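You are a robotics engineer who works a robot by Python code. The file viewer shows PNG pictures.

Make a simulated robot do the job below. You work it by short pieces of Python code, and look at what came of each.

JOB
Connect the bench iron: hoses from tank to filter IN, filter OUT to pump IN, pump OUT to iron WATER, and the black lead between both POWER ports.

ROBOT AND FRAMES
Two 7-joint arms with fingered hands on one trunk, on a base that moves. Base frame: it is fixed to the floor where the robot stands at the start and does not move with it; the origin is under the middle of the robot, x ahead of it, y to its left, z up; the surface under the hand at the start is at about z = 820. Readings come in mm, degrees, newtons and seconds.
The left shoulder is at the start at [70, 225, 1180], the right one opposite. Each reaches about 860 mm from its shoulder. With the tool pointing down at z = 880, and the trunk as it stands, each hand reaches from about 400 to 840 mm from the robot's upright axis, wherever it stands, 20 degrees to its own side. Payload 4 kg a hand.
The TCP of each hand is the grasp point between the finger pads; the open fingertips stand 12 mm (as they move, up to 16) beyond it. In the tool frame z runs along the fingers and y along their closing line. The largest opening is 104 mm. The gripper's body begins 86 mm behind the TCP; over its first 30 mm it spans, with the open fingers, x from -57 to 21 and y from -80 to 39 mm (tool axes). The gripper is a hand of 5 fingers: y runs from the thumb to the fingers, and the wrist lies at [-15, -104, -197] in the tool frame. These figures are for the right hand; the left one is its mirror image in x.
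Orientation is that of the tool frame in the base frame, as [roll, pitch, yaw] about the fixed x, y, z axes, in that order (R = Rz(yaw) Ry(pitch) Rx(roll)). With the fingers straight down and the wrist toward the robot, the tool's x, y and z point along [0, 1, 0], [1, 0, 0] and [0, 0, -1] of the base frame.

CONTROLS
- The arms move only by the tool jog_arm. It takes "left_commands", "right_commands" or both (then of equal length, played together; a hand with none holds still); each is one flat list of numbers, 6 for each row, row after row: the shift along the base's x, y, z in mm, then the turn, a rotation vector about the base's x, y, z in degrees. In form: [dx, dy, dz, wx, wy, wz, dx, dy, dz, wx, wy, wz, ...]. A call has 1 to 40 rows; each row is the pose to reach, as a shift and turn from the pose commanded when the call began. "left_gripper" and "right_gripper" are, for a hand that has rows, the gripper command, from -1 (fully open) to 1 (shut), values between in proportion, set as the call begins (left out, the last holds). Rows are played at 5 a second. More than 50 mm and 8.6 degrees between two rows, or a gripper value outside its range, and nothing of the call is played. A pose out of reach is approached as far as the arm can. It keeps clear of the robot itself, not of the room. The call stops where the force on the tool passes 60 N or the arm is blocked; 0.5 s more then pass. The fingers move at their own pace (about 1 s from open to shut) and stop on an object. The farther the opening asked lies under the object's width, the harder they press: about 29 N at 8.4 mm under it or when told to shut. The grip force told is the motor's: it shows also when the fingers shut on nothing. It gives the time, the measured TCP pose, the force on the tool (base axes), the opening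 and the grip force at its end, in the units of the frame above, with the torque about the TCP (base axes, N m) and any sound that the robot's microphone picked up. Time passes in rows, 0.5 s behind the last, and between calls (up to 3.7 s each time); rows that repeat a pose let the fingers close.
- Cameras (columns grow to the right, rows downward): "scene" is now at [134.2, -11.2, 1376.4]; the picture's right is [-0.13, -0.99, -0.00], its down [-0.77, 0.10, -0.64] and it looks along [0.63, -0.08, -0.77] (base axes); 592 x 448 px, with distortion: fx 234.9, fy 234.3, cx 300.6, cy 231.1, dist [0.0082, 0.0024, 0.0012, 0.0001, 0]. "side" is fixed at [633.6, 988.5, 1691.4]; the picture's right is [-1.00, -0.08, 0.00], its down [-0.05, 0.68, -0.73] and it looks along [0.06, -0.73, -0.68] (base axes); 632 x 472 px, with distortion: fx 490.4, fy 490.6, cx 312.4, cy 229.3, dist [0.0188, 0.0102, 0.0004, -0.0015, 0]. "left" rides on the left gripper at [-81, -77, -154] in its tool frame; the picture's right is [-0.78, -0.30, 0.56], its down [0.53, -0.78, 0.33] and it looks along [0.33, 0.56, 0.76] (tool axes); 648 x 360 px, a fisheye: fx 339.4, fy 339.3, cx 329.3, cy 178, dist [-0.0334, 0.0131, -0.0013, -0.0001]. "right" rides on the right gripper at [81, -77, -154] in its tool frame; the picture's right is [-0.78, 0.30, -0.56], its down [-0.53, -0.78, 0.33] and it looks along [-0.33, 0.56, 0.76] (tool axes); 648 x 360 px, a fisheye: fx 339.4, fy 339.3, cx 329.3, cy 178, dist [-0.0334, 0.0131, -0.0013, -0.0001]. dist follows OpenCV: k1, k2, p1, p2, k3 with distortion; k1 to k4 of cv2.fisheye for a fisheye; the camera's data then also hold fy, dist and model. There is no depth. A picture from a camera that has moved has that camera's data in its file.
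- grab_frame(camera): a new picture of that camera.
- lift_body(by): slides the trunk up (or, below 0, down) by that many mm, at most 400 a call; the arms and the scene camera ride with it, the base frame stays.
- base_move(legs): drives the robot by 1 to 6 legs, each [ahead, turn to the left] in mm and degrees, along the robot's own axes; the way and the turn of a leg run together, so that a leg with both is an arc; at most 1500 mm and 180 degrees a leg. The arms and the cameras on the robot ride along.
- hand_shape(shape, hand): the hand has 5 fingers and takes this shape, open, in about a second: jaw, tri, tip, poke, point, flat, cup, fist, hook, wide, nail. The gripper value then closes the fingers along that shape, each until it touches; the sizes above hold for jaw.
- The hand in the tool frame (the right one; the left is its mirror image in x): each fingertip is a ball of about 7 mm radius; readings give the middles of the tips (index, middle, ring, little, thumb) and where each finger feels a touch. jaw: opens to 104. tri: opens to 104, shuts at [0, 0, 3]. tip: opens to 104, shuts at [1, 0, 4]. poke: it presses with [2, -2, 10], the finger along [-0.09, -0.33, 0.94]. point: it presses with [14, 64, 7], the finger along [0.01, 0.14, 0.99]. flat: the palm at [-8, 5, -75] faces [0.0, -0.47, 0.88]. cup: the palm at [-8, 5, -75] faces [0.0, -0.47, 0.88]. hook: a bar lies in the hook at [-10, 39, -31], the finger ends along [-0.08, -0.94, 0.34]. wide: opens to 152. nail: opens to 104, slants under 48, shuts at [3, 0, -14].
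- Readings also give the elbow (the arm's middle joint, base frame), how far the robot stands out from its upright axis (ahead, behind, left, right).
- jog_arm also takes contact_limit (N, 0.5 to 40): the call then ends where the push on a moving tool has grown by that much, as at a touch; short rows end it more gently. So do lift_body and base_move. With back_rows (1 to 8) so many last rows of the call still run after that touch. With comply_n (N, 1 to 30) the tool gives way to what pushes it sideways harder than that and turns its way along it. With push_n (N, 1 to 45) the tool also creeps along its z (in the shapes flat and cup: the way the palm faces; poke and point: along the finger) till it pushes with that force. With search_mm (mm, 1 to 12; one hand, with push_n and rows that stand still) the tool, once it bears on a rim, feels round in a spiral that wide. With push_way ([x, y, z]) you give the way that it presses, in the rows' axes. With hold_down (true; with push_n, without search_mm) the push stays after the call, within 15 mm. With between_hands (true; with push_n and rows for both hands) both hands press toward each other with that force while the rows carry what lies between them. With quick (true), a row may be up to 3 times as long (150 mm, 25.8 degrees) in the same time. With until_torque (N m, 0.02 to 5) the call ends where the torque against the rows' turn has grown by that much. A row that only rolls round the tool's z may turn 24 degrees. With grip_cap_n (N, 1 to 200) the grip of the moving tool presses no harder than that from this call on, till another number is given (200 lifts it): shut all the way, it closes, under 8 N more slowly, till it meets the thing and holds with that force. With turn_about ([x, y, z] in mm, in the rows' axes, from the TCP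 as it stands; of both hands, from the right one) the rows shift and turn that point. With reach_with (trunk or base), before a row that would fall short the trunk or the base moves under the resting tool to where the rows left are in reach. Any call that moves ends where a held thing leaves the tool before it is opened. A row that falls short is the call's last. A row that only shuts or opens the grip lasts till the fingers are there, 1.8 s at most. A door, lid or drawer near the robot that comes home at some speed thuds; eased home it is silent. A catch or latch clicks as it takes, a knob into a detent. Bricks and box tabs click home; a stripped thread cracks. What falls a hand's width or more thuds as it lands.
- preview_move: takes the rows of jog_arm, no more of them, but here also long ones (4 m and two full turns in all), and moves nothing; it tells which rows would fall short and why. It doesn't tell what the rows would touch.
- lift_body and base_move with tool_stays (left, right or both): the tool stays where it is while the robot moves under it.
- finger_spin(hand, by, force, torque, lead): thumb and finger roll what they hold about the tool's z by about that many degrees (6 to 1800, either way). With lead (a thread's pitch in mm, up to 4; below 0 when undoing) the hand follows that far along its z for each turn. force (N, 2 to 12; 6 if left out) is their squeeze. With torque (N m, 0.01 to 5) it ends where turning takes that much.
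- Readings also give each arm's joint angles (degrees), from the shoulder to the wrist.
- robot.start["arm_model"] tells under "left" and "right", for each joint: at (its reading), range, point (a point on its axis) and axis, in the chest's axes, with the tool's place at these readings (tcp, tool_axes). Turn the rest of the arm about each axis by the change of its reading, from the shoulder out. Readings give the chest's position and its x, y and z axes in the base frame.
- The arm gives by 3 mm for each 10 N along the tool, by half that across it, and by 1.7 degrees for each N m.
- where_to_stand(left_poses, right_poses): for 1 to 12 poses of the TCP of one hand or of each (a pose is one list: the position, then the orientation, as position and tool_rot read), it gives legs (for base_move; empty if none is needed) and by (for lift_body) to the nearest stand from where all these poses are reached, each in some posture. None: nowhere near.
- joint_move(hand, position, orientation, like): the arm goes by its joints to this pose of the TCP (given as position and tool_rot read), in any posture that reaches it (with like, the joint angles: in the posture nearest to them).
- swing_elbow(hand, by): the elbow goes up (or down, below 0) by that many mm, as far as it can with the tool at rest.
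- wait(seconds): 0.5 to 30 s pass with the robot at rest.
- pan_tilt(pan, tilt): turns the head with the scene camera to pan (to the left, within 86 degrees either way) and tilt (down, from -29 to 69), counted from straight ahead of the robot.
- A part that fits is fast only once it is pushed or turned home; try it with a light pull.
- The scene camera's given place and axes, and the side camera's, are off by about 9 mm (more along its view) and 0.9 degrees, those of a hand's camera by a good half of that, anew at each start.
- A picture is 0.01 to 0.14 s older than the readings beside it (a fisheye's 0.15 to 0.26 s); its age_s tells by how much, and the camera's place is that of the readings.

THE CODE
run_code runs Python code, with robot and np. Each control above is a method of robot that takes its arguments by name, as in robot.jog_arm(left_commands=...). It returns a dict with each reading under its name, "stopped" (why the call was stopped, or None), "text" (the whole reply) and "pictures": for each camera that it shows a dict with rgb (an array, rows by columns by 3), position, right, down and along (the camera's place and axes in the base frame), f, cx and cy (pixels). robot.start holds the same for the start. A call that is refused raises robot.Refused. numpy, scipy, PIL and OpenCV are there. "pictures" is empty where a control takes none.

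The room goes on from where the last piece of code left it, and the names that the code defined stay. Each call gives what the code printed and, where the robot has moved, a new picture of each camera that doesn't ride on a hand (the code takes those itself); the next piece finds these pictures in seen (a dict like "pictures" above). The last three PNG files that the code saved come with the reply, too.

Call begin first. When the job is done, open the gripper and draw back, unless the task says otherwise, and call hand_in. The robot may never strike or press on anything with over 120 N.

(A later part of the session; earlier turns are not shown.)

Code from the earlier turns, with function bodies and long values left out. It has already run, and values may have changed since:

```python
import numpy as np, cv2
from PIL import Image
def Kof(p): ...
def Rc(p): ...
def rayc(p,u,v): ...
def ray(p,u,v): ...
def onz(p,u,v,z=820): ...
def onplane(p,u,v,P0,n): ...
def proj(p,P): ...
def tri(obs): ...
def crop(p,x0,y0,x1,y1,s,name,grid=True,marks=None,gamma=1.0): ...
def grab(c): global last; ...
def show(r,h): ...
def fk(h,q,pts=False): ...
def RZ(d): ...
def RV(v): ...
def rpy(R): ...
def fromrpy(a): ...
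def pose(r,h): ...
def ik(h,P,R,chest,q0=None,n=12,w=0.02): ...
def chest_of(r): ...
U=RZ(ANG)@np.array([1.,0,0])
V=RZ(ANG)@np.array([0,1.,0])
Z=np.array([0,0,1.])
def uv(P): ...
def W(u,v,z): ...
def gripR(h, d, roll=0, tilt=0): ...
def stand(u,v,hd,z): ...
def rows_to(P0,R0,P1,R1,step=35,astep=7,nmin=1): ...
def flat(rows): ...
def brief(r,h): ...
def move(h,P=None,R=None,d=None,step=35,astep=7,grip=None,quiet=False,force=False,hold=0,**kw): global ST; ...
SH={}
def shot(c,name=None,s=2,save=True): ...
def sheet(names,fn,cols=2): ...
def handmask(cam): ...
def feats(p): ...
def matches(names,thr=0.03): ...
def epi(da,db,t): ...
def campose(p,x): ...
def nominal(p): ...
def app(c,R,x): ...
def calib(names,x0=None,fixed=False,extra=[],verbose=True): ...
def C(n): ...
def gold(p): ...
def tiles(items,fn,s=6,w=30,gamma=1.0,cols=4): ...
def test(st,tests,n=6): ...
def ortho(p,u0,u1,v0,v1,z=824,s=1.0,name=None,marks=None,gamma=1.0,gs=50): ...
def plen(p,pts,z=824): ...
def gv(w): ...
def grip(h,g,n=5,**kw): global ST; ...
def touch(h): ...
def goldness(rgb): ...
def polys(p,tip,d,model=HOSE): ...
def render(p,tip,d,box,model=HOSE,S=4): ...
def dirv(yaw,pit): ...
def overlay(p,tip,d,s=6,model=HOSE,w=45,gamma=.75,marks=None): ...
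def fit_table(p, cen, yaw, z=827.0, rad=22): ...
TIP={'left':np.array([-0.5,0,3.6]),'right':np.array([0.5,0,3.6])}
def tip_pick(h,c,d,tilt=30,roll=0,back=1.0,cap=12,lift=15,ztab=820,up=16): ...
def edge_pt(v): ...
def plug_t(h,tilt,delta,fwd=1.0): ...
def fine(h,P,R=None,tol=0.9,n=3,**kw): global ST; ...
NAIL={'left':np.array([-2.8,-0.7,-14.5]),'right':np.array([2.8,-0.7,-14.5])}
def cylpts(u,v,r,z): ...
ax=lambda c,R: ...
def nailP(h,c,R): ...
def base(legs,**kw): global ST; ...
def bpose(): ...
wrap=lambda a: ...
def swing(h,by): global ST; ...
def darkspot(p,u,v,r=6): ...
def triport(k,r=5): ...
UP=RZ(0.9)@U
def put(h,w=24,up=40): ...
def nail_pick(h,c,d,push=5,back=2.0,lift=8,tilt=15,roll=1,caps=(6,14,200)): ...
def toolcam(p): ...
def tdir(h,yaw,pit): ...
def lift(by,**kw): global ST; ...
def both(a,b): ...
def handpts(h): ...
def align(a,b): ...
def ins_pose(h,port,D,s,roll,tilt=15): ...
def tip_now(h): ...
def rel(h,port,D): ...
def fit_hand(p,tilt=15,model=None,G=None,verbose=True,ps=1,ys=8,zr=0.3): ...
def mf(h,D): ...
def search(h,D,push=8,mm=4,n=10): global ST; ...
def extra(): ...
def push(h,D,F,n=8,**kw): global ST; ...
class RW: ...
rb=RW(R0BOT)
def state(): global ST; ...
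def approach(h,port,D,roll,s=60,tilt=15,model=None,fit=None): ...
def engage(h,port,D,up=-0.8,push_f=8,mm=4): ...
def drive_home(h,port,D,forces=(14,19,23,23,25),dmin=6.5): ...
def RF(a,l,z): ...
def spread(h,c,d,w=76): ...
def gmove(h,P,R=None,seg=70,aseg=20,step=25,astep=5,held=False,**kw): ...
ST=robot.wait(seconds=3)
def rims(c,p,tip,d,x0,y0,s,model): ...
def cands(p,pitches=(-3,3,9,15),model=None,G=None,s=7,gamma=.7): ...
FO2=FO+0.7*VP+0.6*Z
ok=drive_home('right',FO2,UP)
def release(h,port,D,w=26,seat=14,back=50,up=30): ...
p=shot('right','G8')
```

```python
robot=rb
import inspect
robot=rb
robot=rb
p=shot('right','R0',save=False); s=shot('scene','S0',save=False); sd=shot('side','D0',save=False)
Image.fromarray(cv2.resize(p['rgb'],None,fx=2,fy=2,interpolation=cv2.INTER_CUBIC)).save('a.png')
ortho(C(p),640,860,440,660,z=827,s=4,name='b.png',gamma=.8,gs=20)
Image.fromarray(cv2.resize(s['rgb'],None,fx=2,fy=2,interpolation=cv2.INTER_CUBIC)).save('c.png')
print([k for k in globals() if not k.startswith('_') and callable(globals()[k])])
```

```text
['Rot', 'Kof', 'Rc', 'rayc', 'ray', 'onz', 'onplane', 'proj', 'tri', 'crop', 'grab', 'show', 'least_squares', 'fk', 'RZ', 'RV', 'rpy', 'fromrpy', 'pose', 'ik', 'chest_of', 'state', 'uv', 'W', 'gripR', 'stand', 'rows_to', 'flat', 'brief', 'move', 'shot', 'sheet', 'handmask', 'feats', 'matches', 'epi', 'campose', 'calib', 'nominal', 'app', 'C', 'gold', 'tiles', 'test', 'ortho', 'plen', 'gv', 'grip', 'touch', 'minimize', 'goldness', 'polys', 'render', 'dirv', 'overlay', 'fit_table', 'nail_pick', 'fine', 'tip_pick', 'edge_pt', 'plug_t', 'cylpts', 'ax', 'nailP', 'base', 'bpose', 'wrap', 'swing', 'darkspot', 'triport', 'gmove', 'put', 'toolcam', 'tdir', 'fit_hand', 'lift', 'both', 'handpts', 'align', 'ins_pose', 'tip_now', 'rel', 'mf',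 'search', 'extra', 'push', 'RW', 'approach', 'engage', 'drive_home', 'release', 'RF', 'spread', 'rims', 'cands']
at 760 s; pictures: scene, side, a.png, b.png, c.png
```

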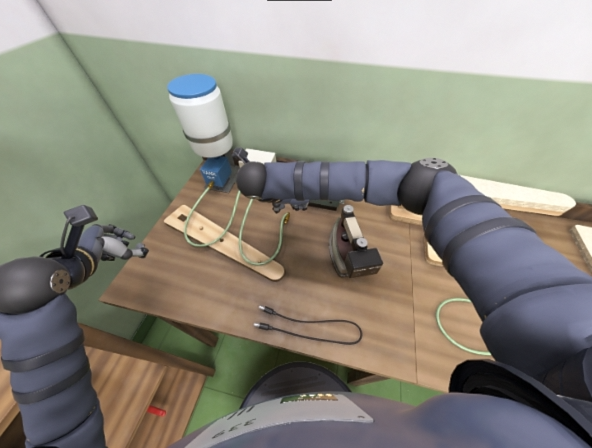

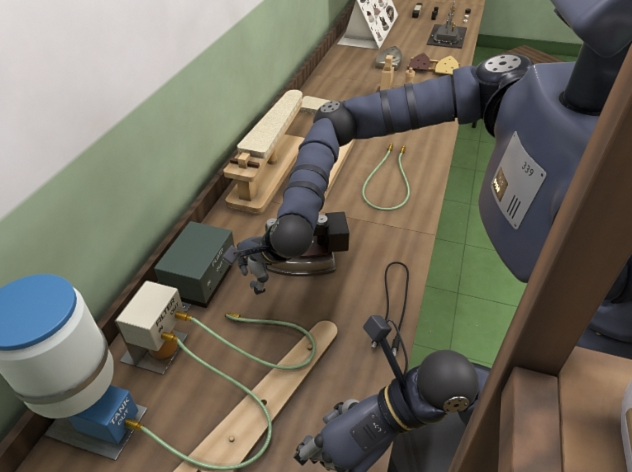

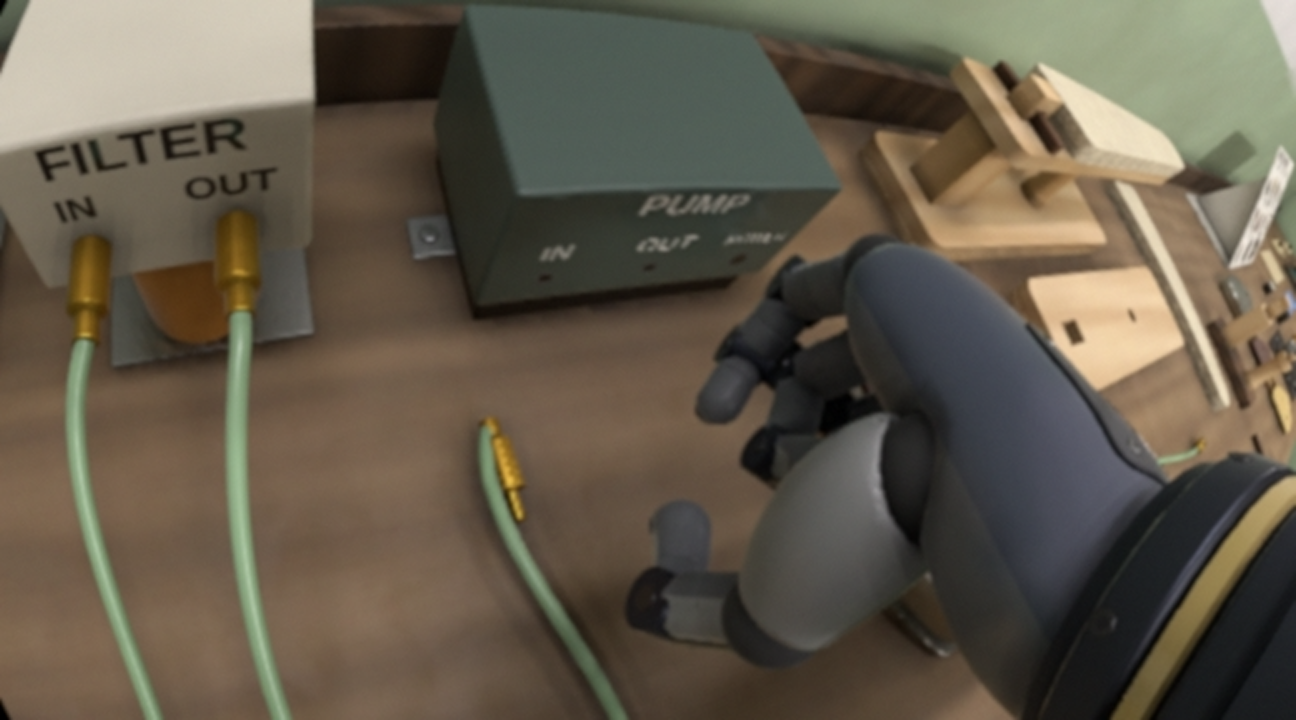

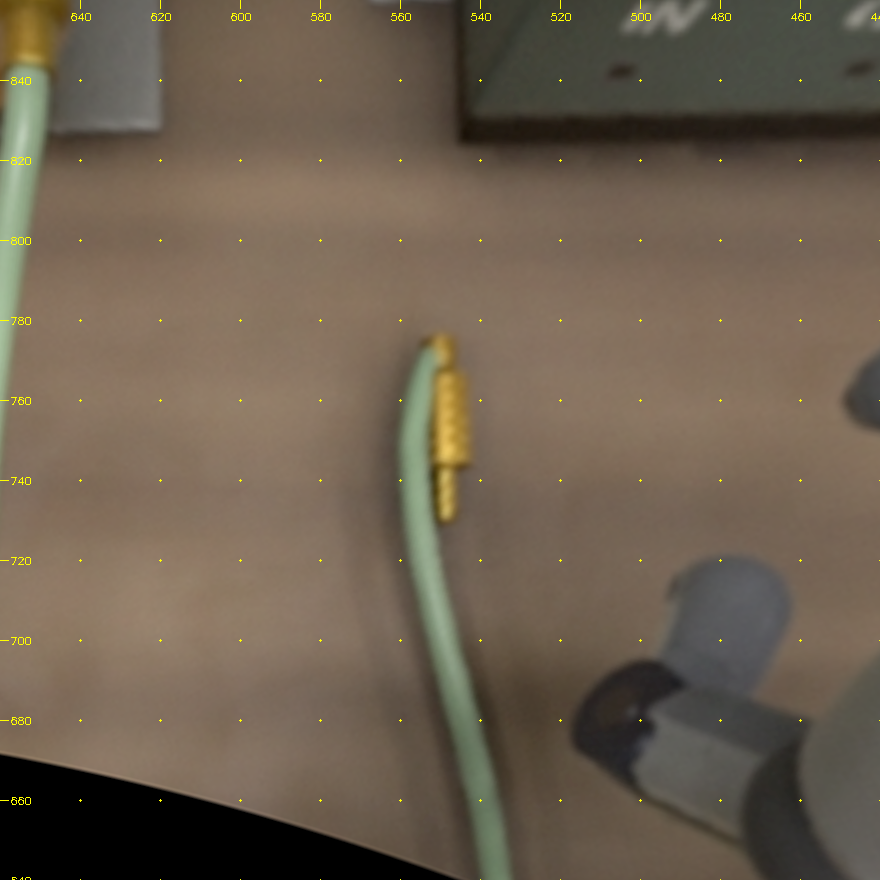

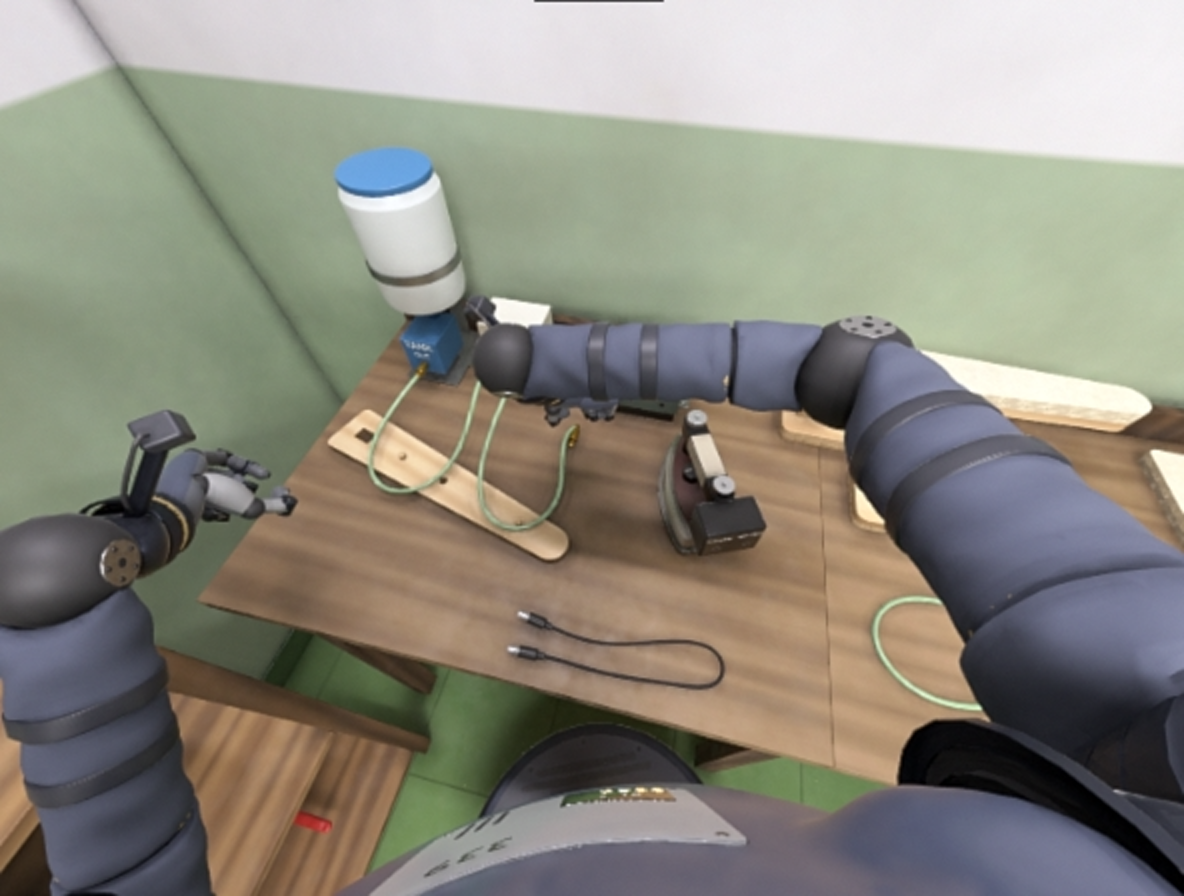

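```python
robot=rb
h='right'
print(uv(C(SH['R0'])['position']), NAIL, TIP)
Rg=gripR(h,dirv(35,0),0,10)
c=W(700,549,826)
gmove(h,c-Rg@NAIL[h]+[0,0,45],Rg)
p=shot('right','R1',save=False); print(uv(C(p)['position']))
def green(im):
    im=im.astype(np.float32); return np.clip(((im[...,1]-im[...,0])/(im.sum(-1)+10)-0.0)*14,0,1)*(im[...,1]>90)
for z in (824,830,836,842):
    out=[]
    for n in ('R0','R1'):
        o=ortho(C(SH[n]),660,780,520,580,z=z,s=2,gs=1000); g=green(o)
        out.append([round(580-(g[int((780-u)*2)]@np.arange(g.shape[1]))/max(1e-6,g[int((780-u)*2)].sum())/2,1) for u in (760,740,720,700,680,665)])
    print(z,out)
Image.fromarray(cv2.resize(p['rgb'],None,fx=2,fy=2,interpolation=cv2.INTER_CUBIC)).save('a.png')
```

```text
[ 689.1  626.3 1099.1] {'left': array([ -2.8,  -0.7, -14.5]), 'right': array([  2.8,  -0.7, -14.5])} {'left': array([-0.5,  0. ,  3.6]), 'right': array([0.5, 0. , 3.6])}
right uvz [699.1 547.4 853.9] rpy [179.9  -9.9  20.5] F(uvz) [0.1 0.2 0. ] w 26.8 gf 0.1 elb [ 589.  303. 1117.] q [66, 2, -92, 67, 41, -105, 149] chest z 1251.7 stop None
[ 697.9  647.2 1023.3]
824 [[np.float64(555.1), np.float64(555.5), np.float64(553.1), np.float64(548.3), np.float64(543.1), np.float64(539.2)], [np.float64(553.9), np.float64(553.7), np.float64(550.4), np.float64(545.6), np.float64(580.0), np.float64(580.0)]]
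830 [[np.float64(556.4), np.float64(557.1), np.float64(554.8), np.float64(550.0), np.float64(544.8), np.float64(541.2)], [np.float64(556.4), np.float64(556.5), np.float64(553.5), np.float64(548.7), np.float64(580.0), np.float64(580.0)]]
836 [[np.float64(557.6), np.float64(558.7), np.float64(556.5), np.float64(551.8), np.float64(546.8), np.float64(542.9)], [np.float64(558.8), np.float64(559.3), np.float64(556.6), np.float64(551.8), np.float64(580.0), np.float64(580.0)]]
842 [[np.float64(559.0), np.float64(560.3), np.float64(558.1), np.float64(553.6), np.float64(548.3), np.float64(544.8)], [np.float64(561.5), np.float64(562.3), np.float64(559.6), np.float64(554.7), np.float64(580.0), np.float64(580.0)]]
at 762 s; pictures: scene, side, a.png
```

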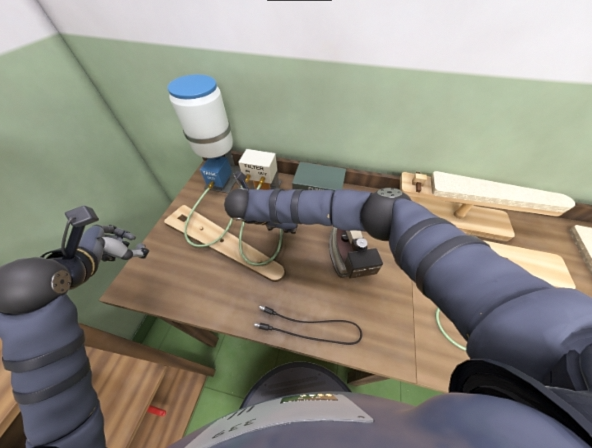

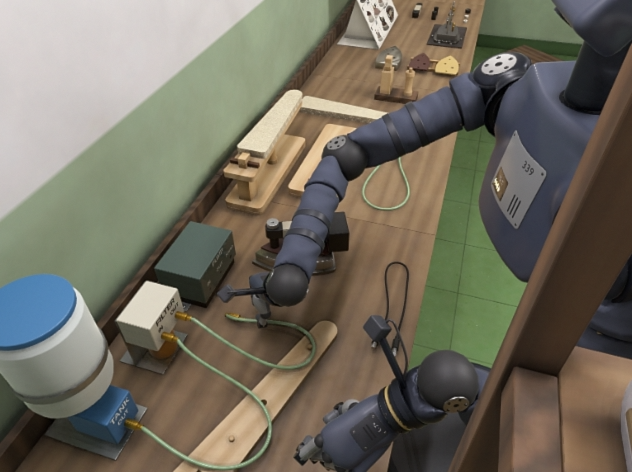

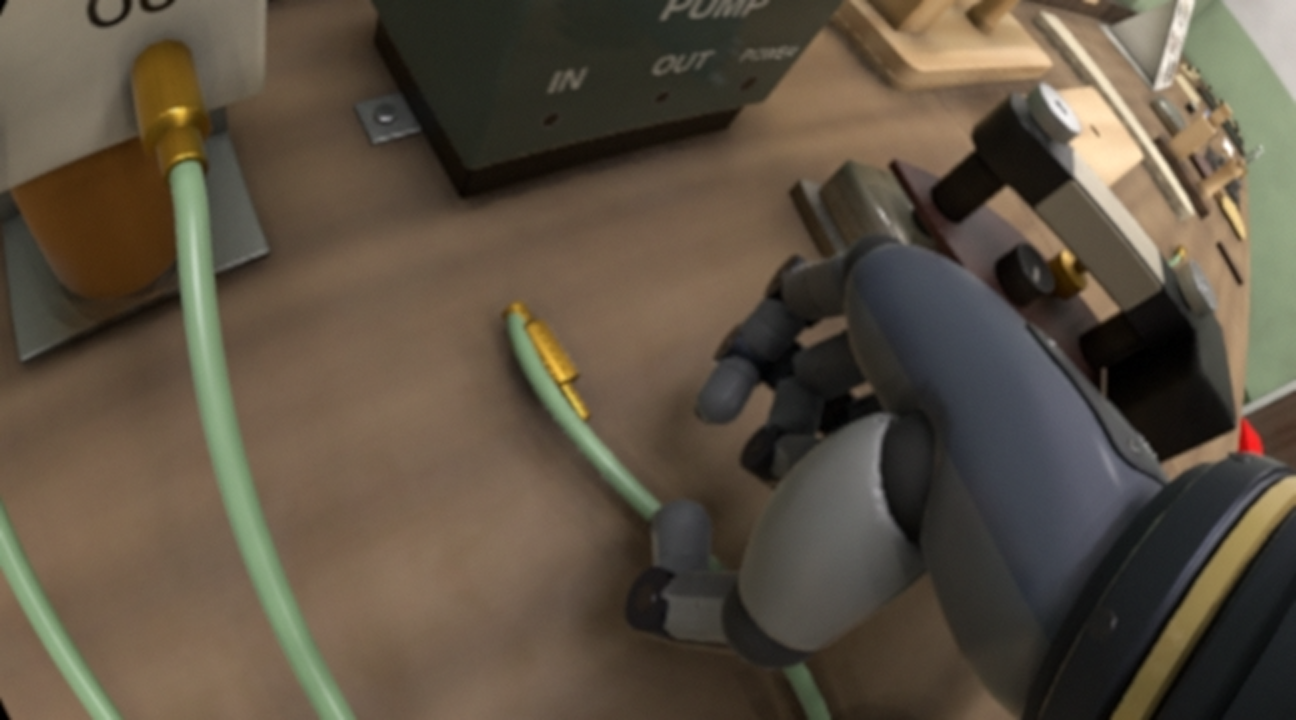

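```python
robot=rb
h='right'
Rg=gripR(h,dirv(30,0),0,5)
c=W(705,553,834.5)
move(h,c-Rg@NAIL[h]+[0,0,18],Rg,hold=1)
move(h,c-Rg@NAIL[h],Rg,step=4,contact_limit=3,hold=1)
a=shot(h,save=False)['rgb']
grip(h,1,n=8,grip_cap_n=10)
b=shot(h,save=False)['rgb']
move(h,d=[0,0,30],step=6,hold=1); touch(h)
c_=shot(h,save=False)['rgb']
Image.fromarray(np.hstack([crop(i,200,120,420,330,3,None,gamma=.8,grid=False) for i in (a,b,c_)])).save('a.png')
```

```text
right uvz [705.3 550.2 838.2] rpy [179.9  -5.2  15.4] F(uvz) [0.9 0.5 0. ] w 26.8 gf 0.1 elb [ 571.  327. 1110.] q [65, -4, -90, 54, 43, -104, 145] chest z 1251.7 stop None
right uvz [703.7 551.  819.8] rpy [180.   -4.7  15.3] F(uvz) [ 0.3 -0.1 -0.2] w 26.8 gf 0.1 elb [ 564.  336. 1105.] q [63, -5, -91, 50, 42, -102, 144] chest z 1251.7 stop None
right uvz [703.7 551.1 819.9] rpy [180.   -4.8  15.2] F(uvz) [-1.  -0.8 -0.6] w 0.1 gf 9.7 elb [ 564.  336. 1105.] q [63, -5, -91, 50, 42, -102, 144] chest z 1251.7 stop None
  tips [[3.7, 5.0, -12.9], [-7.6, -2.4, -59.0]] [2.0, -10.6, -14.4] touch None
right uvz [704.2 553.4 851.7] rpy [180.   -4.8  15.2] F(uvz) [0.1 0.1 0.4] w 0.1 gf 9.9 elb [ 575.  330. 1119.] q [67, -3, -91, 56, 46, -106, 145] chest z 1249.3 stop None
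  tips [3.7, 5.0, -12.9] [2.0, -10.6, -14.4] touch None
at 770 s; pictures: scene, side, a.png
```

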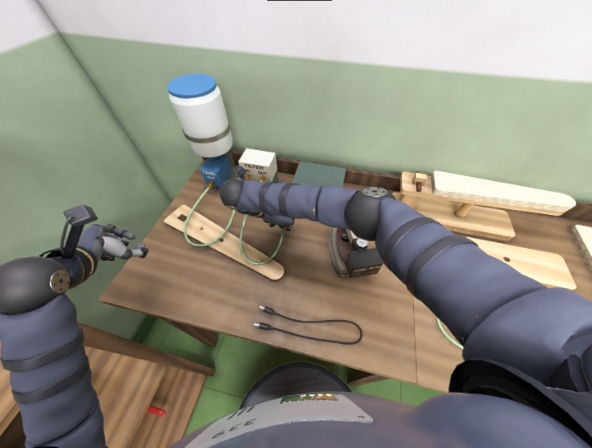

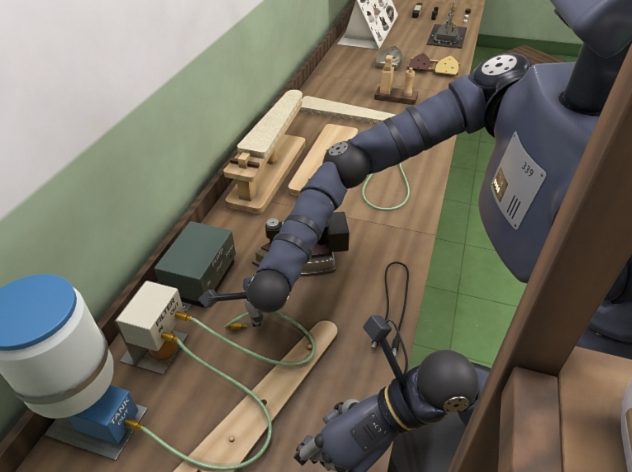

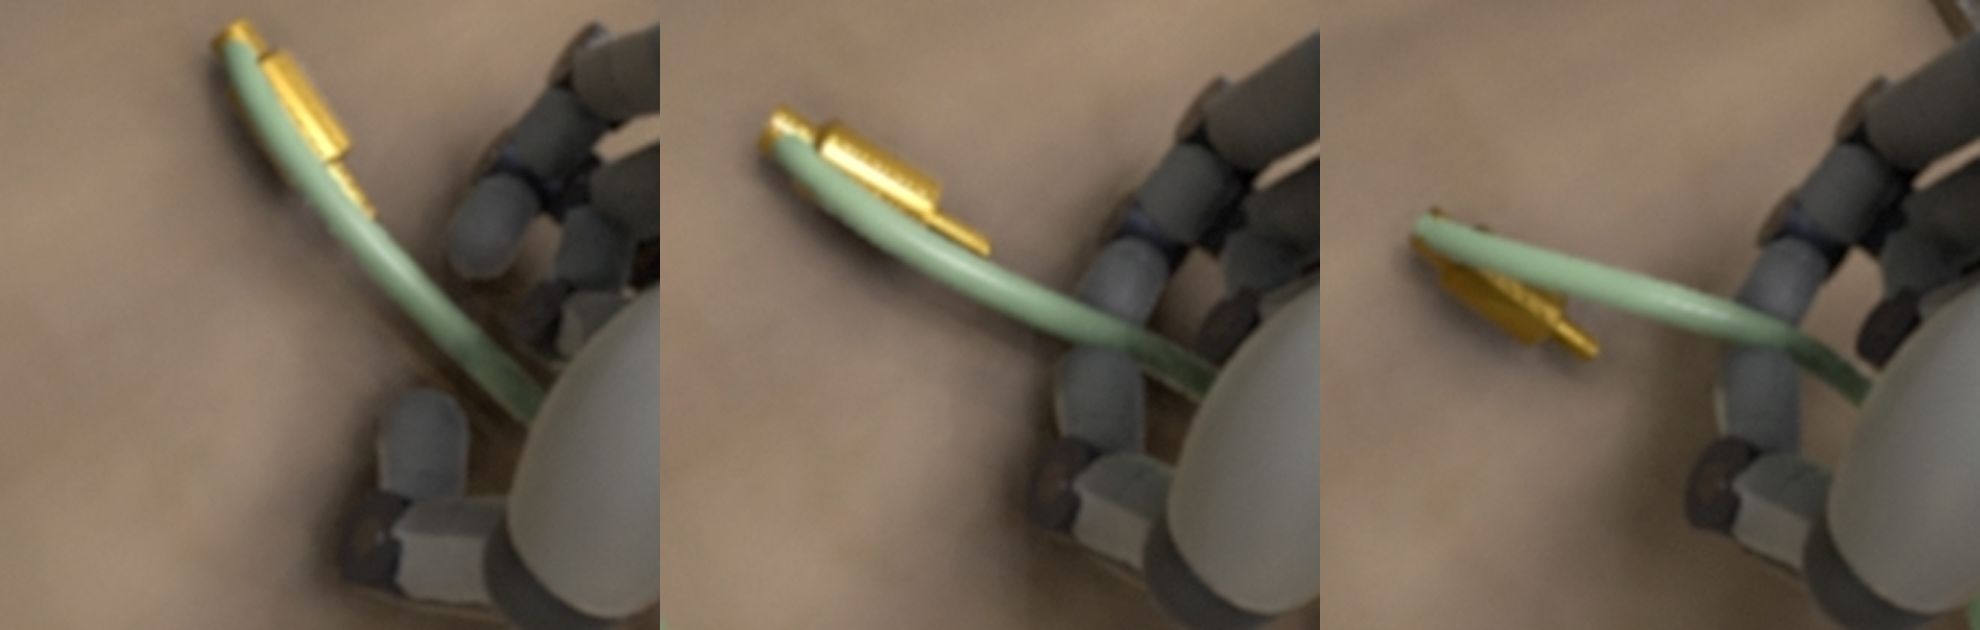

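```python
robot=rb
h='right'
ims=[]
for k in range(2):
    move(h,d=[0,0,30],step=8,hold=2); ims.append(shot(h,'R%d'%(k+2),save=False)['rgb'])
Image.fromarray(np.hstack([crop(i,180,140,420,350,3,None,gamma=.8,grid=False) for i in ims])).save('a.png')
sd=shot('side',save=False); crop(sd,170,260,340,390,6,'b.png')
```

```text
right uvz [704.3 552.4 880.6] rpy [180.   -4.8  15.2] F(uvz) [ 0.2  0.4 -0.2] w 0.1 gf 9.3 elb [ 585.  323. 1131.] q [69, -2, -89, 60, 46, -109, 145] chest z 1249.3 stop None
right uvz [703.4 550.2 911.2] rpy [180.   -4.8  15.2] F(uvz) [-0.3 -0.2  0. ] w 0.1 gf 10.2 elb [ 593.  317. 1145.] q [71, 0, -87, 63, 47, -113, 145] chest z 1249.3 stop None
at 775 s; pictures: scene, side, a.png, b.png
```

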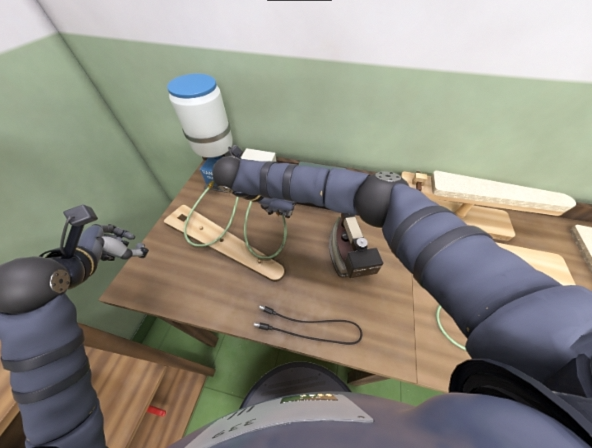

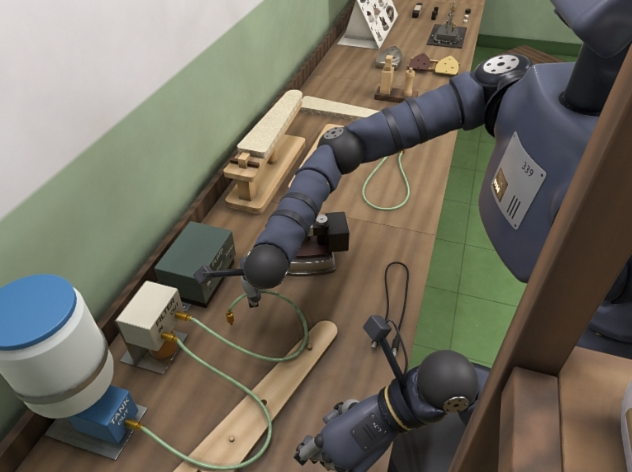

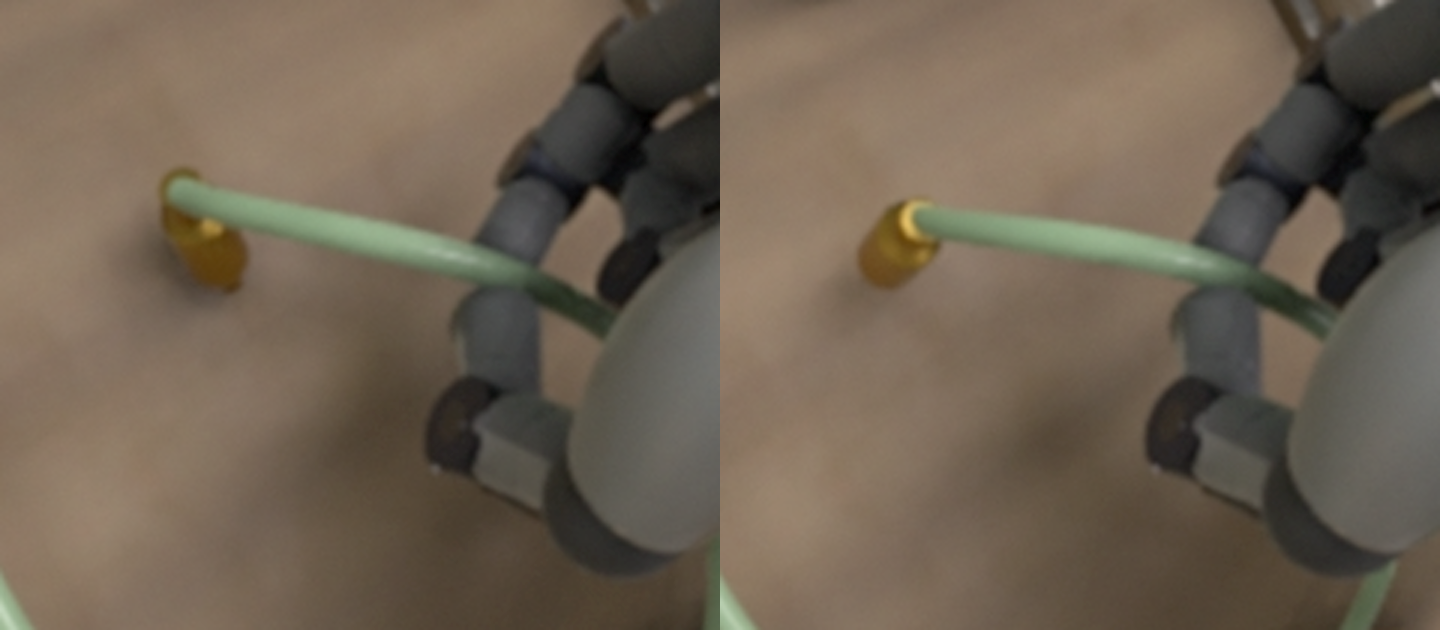

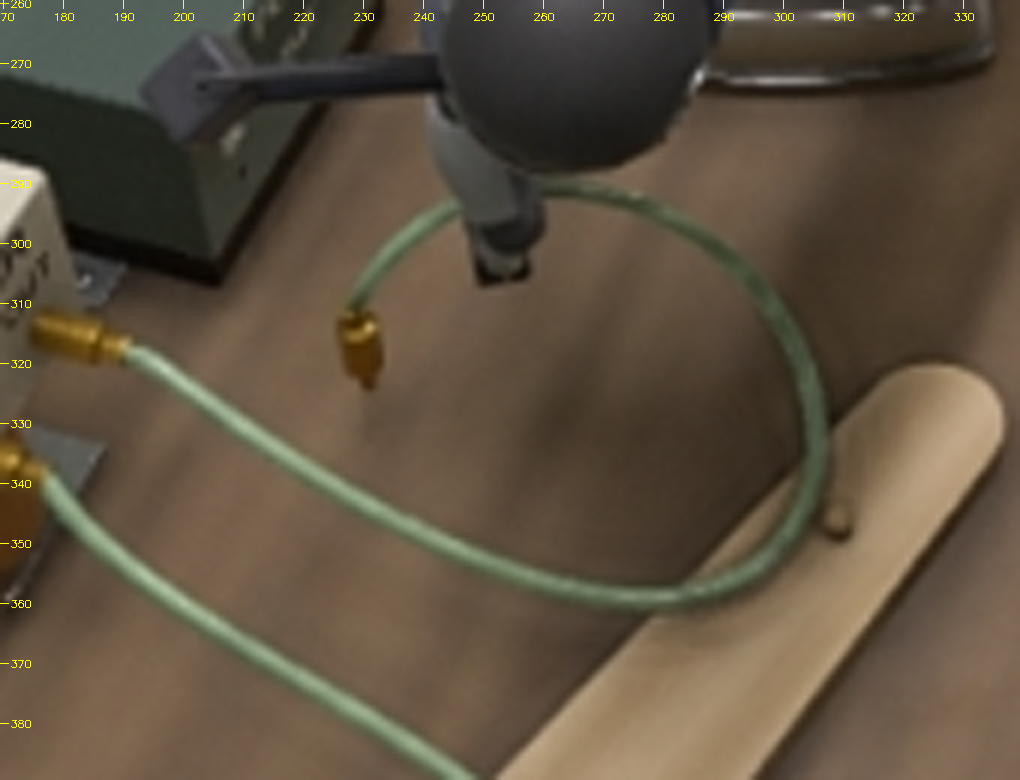

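```python
robot=rb
h='right'
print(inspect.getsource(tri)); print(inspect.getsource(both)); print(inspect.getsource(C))
def hang():
    p=shot(h,save=False); sd=shot('side',save=False)
    G=goldness(p['rgb']); G[:150]=0; G[:,:170]=0; G[:,345:]=0
    ys,xs=np.nonzero(G>.5); a=(xs.mean(),ys.mean())
    G2=goldness(sd['rgb']); G2[:,:205]=0; G2[:285]=0; G2[345:]=0; G2[:,290:]=0
    ys,xs=np.nonzero(G2>.5); b=(xs.mean(),ys.mean())
    print(a,b)
    im1=crop(p,160,140,420,350,3,None,gamma=.8,grid=False); im2=crop(sd,180,265,320,370,6,None,grid=False)
    Image.fromarray(np.hstack([im1,im2])).save('a.png')
    return p,sd,a,b
p,sd,a,b=hang()
for z in (850,860,870,880): print(z,uv(onz(C(p),a,z)),uv(onz(C(sd),b,z)))
```

```text
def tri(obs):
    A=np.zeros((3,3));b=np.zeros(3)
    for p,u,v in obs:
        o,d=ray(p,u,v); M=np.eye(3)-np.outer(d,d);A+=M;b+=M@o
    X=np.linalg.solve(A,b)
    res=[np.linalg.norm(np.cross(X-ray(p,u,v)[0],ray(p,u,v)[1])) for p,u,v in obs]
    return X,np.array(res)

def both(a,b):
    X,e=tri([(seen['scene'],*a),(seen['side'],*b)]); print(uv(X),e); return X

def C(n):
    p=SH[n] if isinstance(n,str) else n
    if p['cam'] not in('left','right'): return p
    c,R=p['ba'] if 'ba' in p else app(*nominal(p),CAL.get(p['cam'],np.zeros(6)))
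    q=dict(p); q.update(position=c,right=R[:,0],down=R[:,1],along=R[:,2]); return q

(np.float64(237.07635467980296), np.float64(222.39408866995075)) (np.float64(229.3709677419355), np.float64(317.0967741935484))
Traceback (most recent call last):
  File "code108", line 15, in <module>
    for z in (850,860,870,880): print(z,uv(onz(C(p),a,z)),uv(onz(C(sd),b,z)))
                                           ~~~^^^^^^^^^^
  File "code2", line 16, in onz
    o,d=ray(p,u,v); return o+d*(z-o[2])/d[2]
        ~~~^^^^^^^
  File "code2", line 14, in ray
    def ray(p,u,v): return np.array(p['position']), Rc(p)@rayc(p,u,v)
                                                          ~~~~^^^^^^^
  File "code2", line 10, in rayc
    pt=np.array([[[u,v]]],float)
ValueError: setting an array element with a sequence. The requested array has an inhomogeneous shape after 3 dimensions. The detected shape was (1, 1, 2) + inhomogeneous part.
at 776 s; pictures: scene, side, a.png
```

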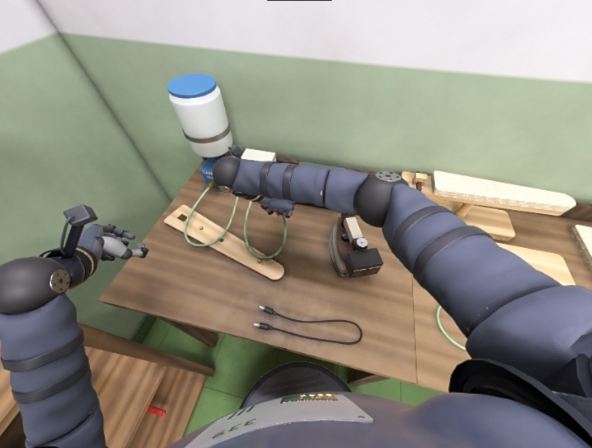

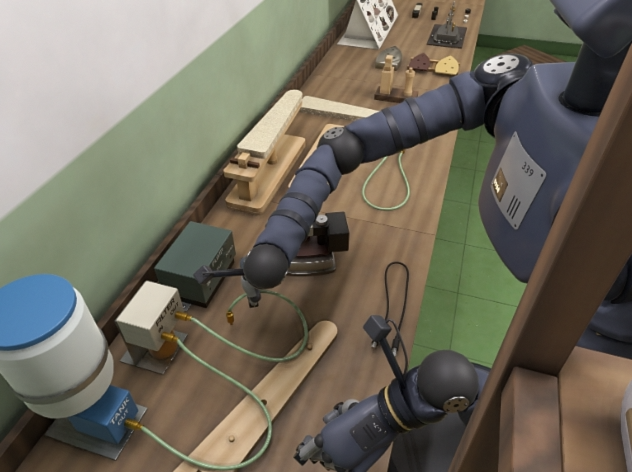

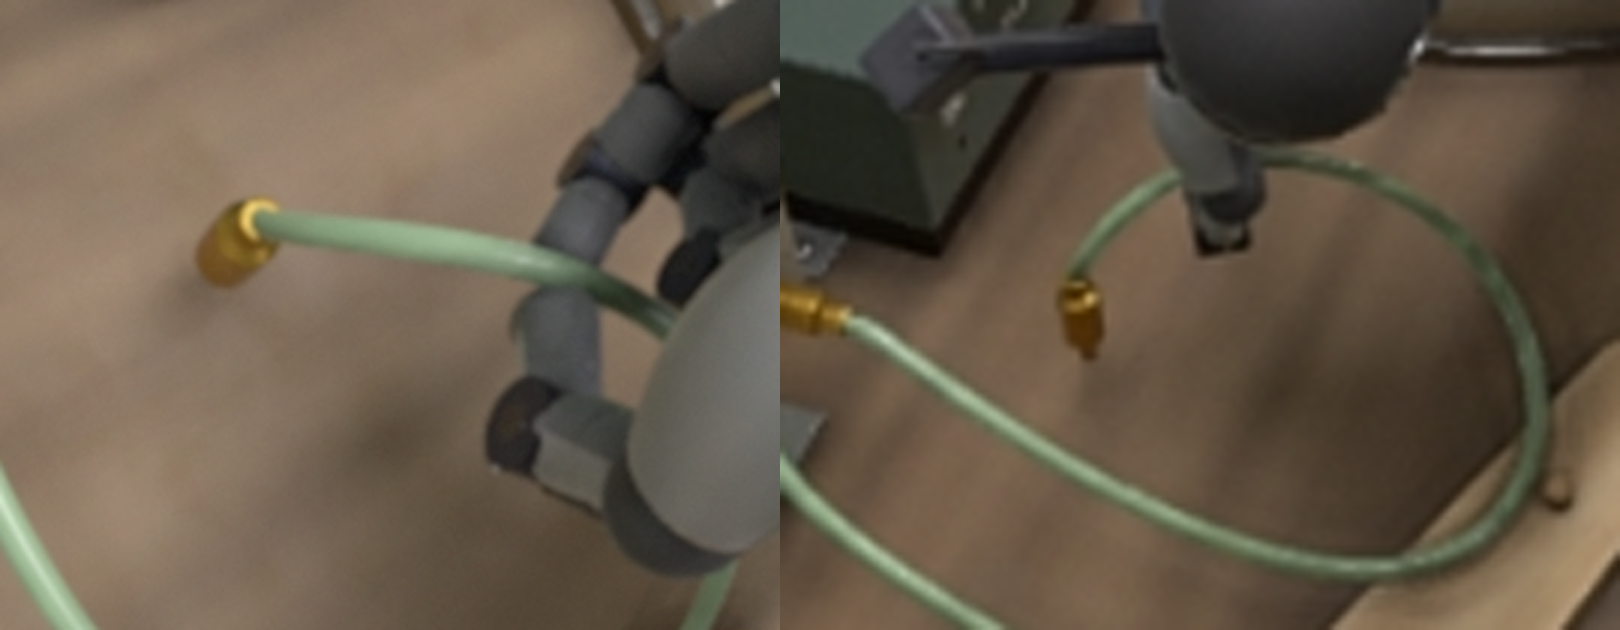

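```python
robot=rb
h='right'
X,e=tri([(C(p),*a),(sd,*b)]); print(uv(X),e)
move(h,d=-25*U-5*V-10*Z,step=6,hold=3)
p,sd,a,b=hang(); X,e=tri([(C(p),*a),(sd,*b)]); print(uv(X),e)
```

```text
[748.7 561.9 822.9] [1.5 1.5]
right uvz [679.1 547.2 900.4] rpy [180.   -4.8  15.2] F(uvz) [-0.3  0.  -0.1] w 0.1 gf 9.5 elb [ 591.  314. 1136.] q [69, 0, -88, 68, 48, -114, 150] chest z 1250.0 stop None
(np.float64(237.3781094527363), np.float64(223.02238805970148)) (np.float64(241.90540540540542), np.float64(321.22972972972974))
[722.7 558.2 813.8] [2.7 2.7]
at 779 s; pictures: scene, side, a.png
```

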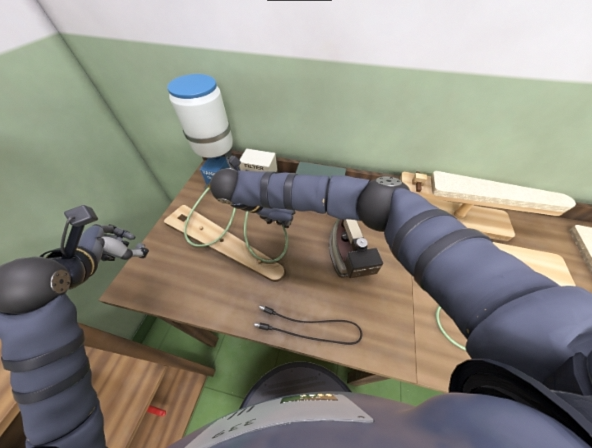

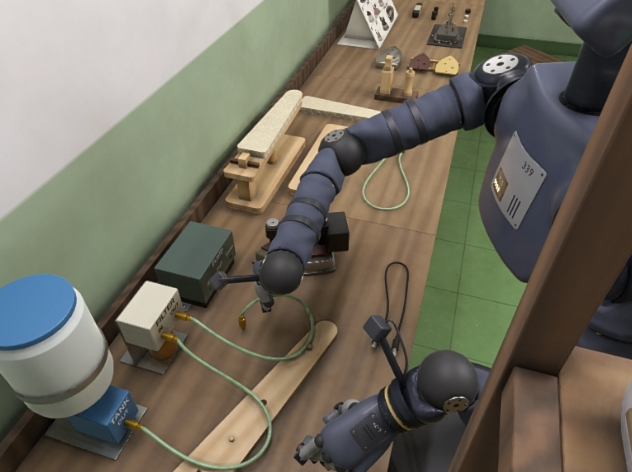

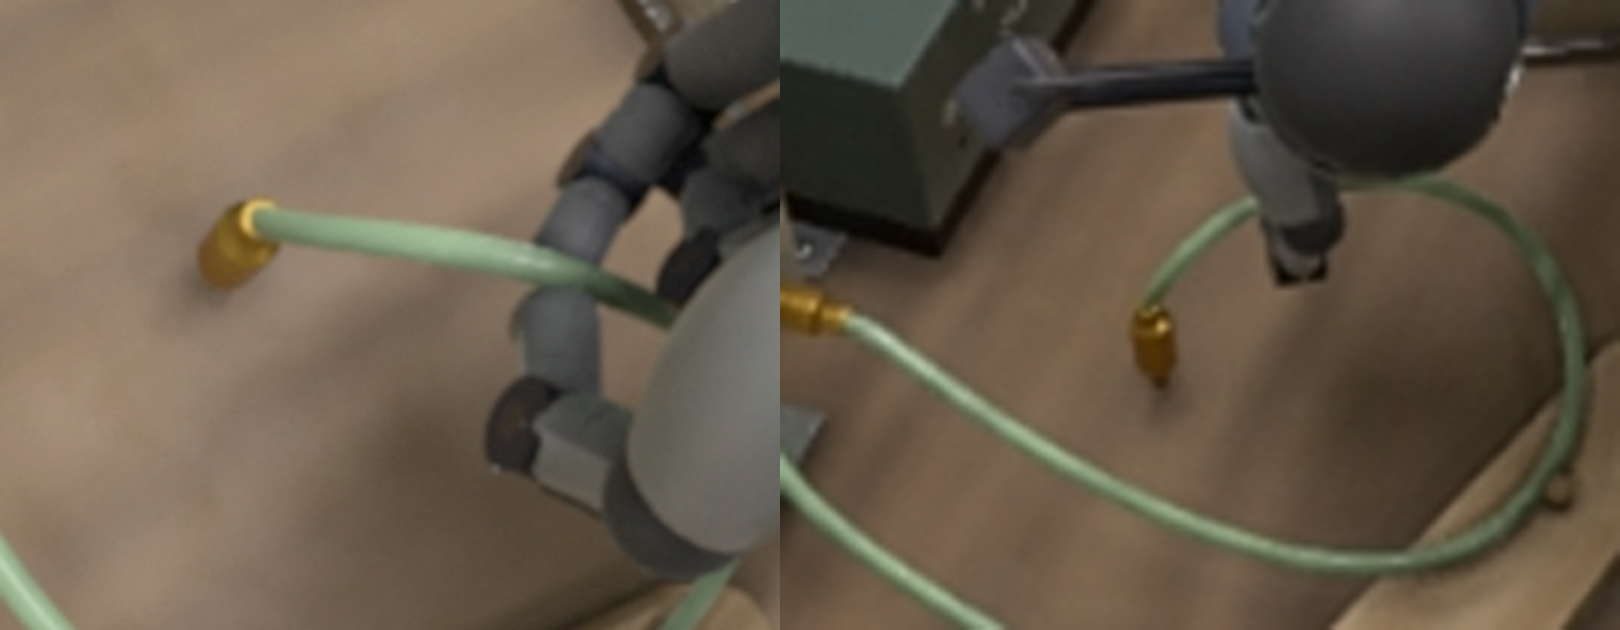

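```python
robot=rb
h='right'
ims=[]
for P in [(706,562,898),(704,560,882),(692,545,868),(680,528,850)]:
    move(h,W(*P),step=6,hold=2,quiet=True); p=shot(h,save=False); sd=shot('side',save=False)
    ims.append(np.vstack([crop(p,160,140,410,340,2,None,gamma=.8,grid=False),crop(sd,190,270,315,370,4,None,grid=False)]))
brief(ST,h)
Image.fromarray(np.hstack(ims)).save('a.png')
```

```text
right uvz [678.  527.7 849.4] rpy [180.   -4.7  15.3] F(uvz) [ 0.5 -0.4 -0.5] w 0.1 gf 9.8 elb [ 588.  299. 1110.] q [65, 2, -91, 68, 46, -110, 151] chest z 1250.0 stop None
at 789 s; pictures: scene, side, a.png
```

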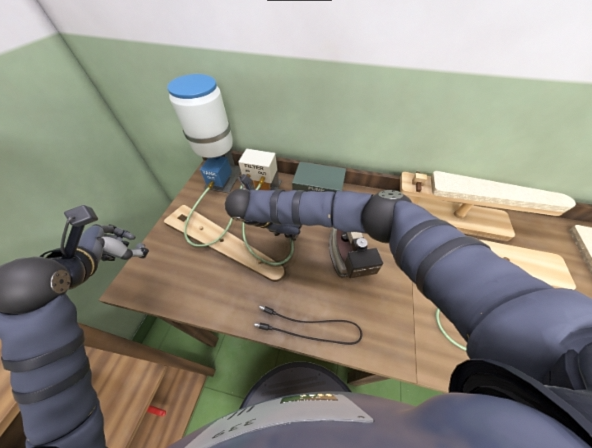

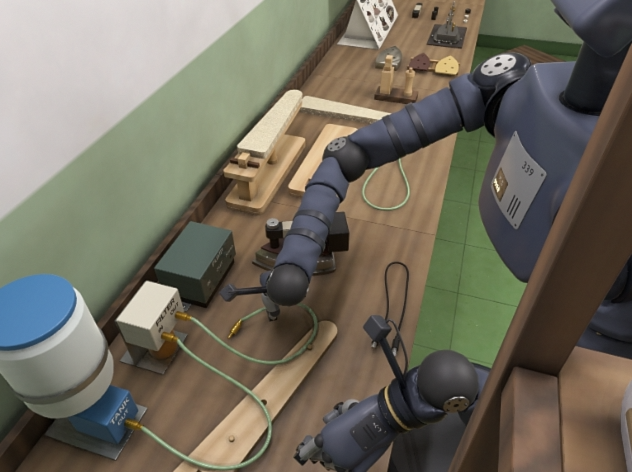

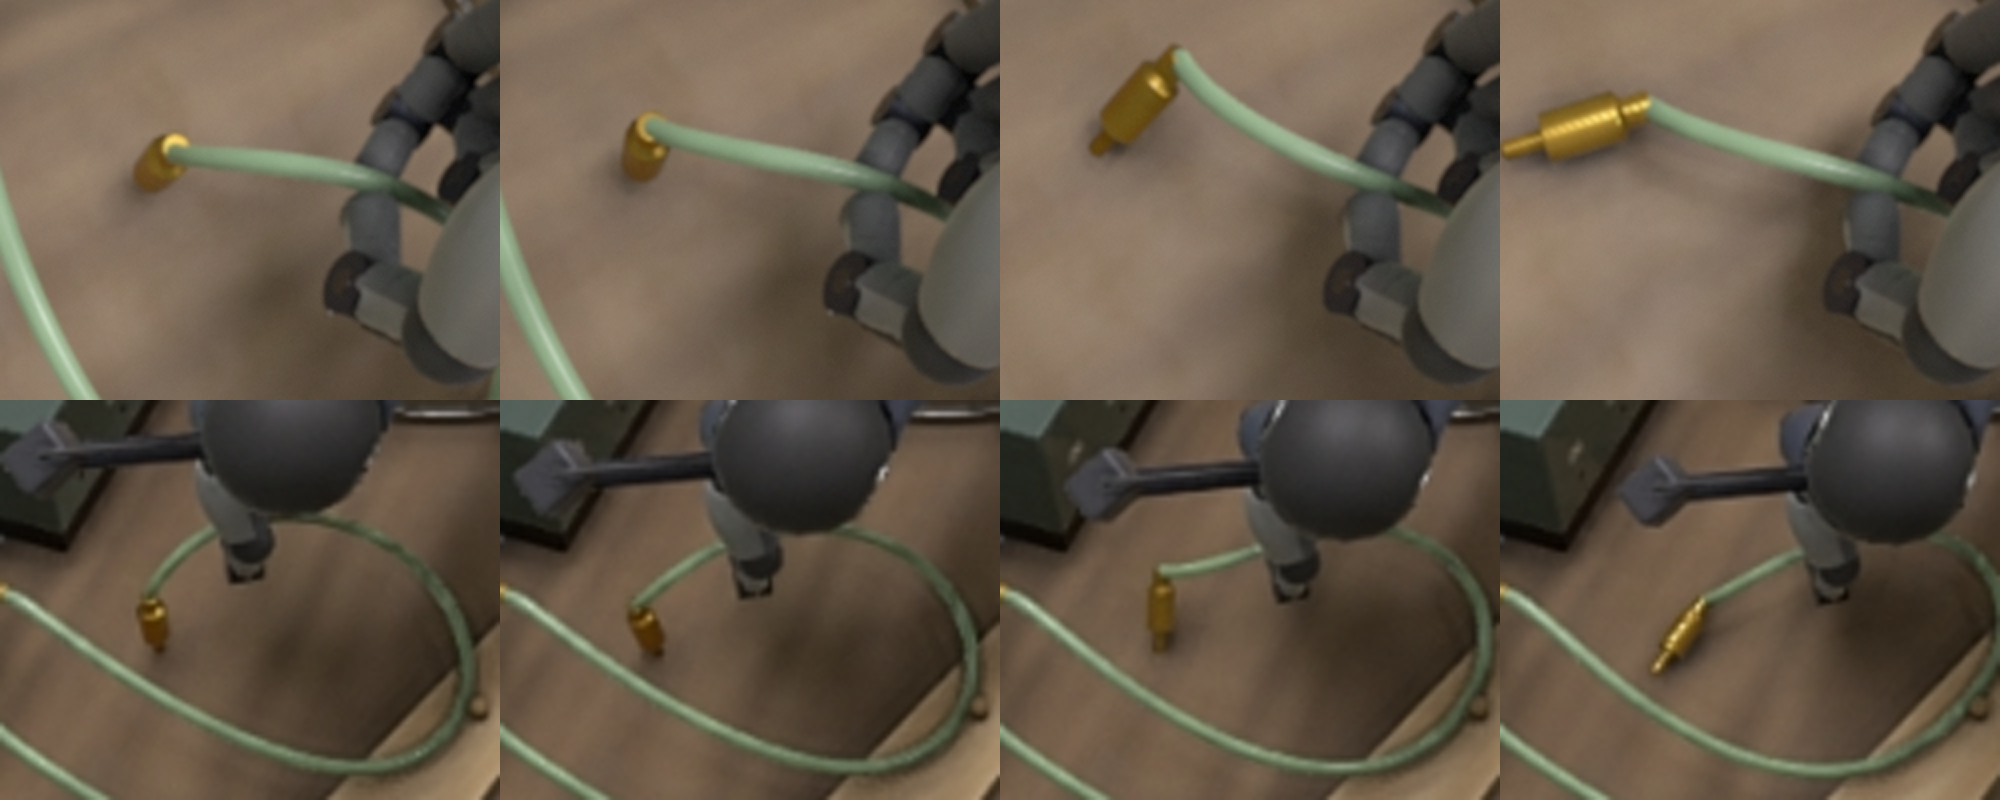

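```python
robot=rb
h='right'
move(h,W(664,512,832),step=5,hold=1,quiet=True)
move(h,W(662,508,818),step=3,contact_limit=3)
grip(h,gv(26),n=5,grip_cap_n=200)
move(h,d=[0,0,35],step=8)
Rg=gripR(h,dirv(55,0),0,15)
gmove(h,W(728,545,870),Rg)
p=shot(h,'R4',save=False)
ortho(C(p),660,820,470,630,z=827,s=4,name='b.png',gamma=.8,gs=20)
Image.fromarray(cv2.resize(p['rgb'],None,fx=2,fy=2,interpolation=cv2.INTER_CUBIC)).save('a.png')
```

```text
right uvz [663.4 508.2 816.9] rpy [179.9  -4.7  15.3] F(uvz) [ 1.1 -0.2 -0.4] w 0.1 gf 10.4 elb [ 584.  280. 1092.] q [61, 5, -92, 71, 43, -108, 154] chest z 1250.0 stop None
right uvz [662.5 508.6 816.9] rpy [180.   -4.7  15.3] F(uvz) [ 0.1 -0.5  0.3] w 26.5 gf 0.0 elb [ 584.  280. 1092.] q [61, 5, -92, 71, 43, -108, 154] chest z 1250.0 stop None
  tips [[1.9, 20.4, -14.7], [-9.1, -3.6, -46.8]] [1.6, -20.9, -15.9] touch None
right uvz [662.  509.2 852.9] rpy [180.   -4.7  15.3] F(uvz) [ 0.3 -0.5 -0.2] w 26.5 gf 0.1 elb [ 591.  280. 1106.] q [64, 6, -91, 76, 46, -112, 154] chest z 1250.4 stop None
right uvz [730.5 542.3 868.5] rpy [179.9 -15.3  40.7] F(uvz) [-0.  -0.7  0. ] w 26.4 gf 0.1 elb [ 615.  248. 1134.] q [70, 13, -97, 81, 35, -92, 139] chest z 1247.5 stop None
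at 798 s; pictures: scene, side, b.png, a.png
```

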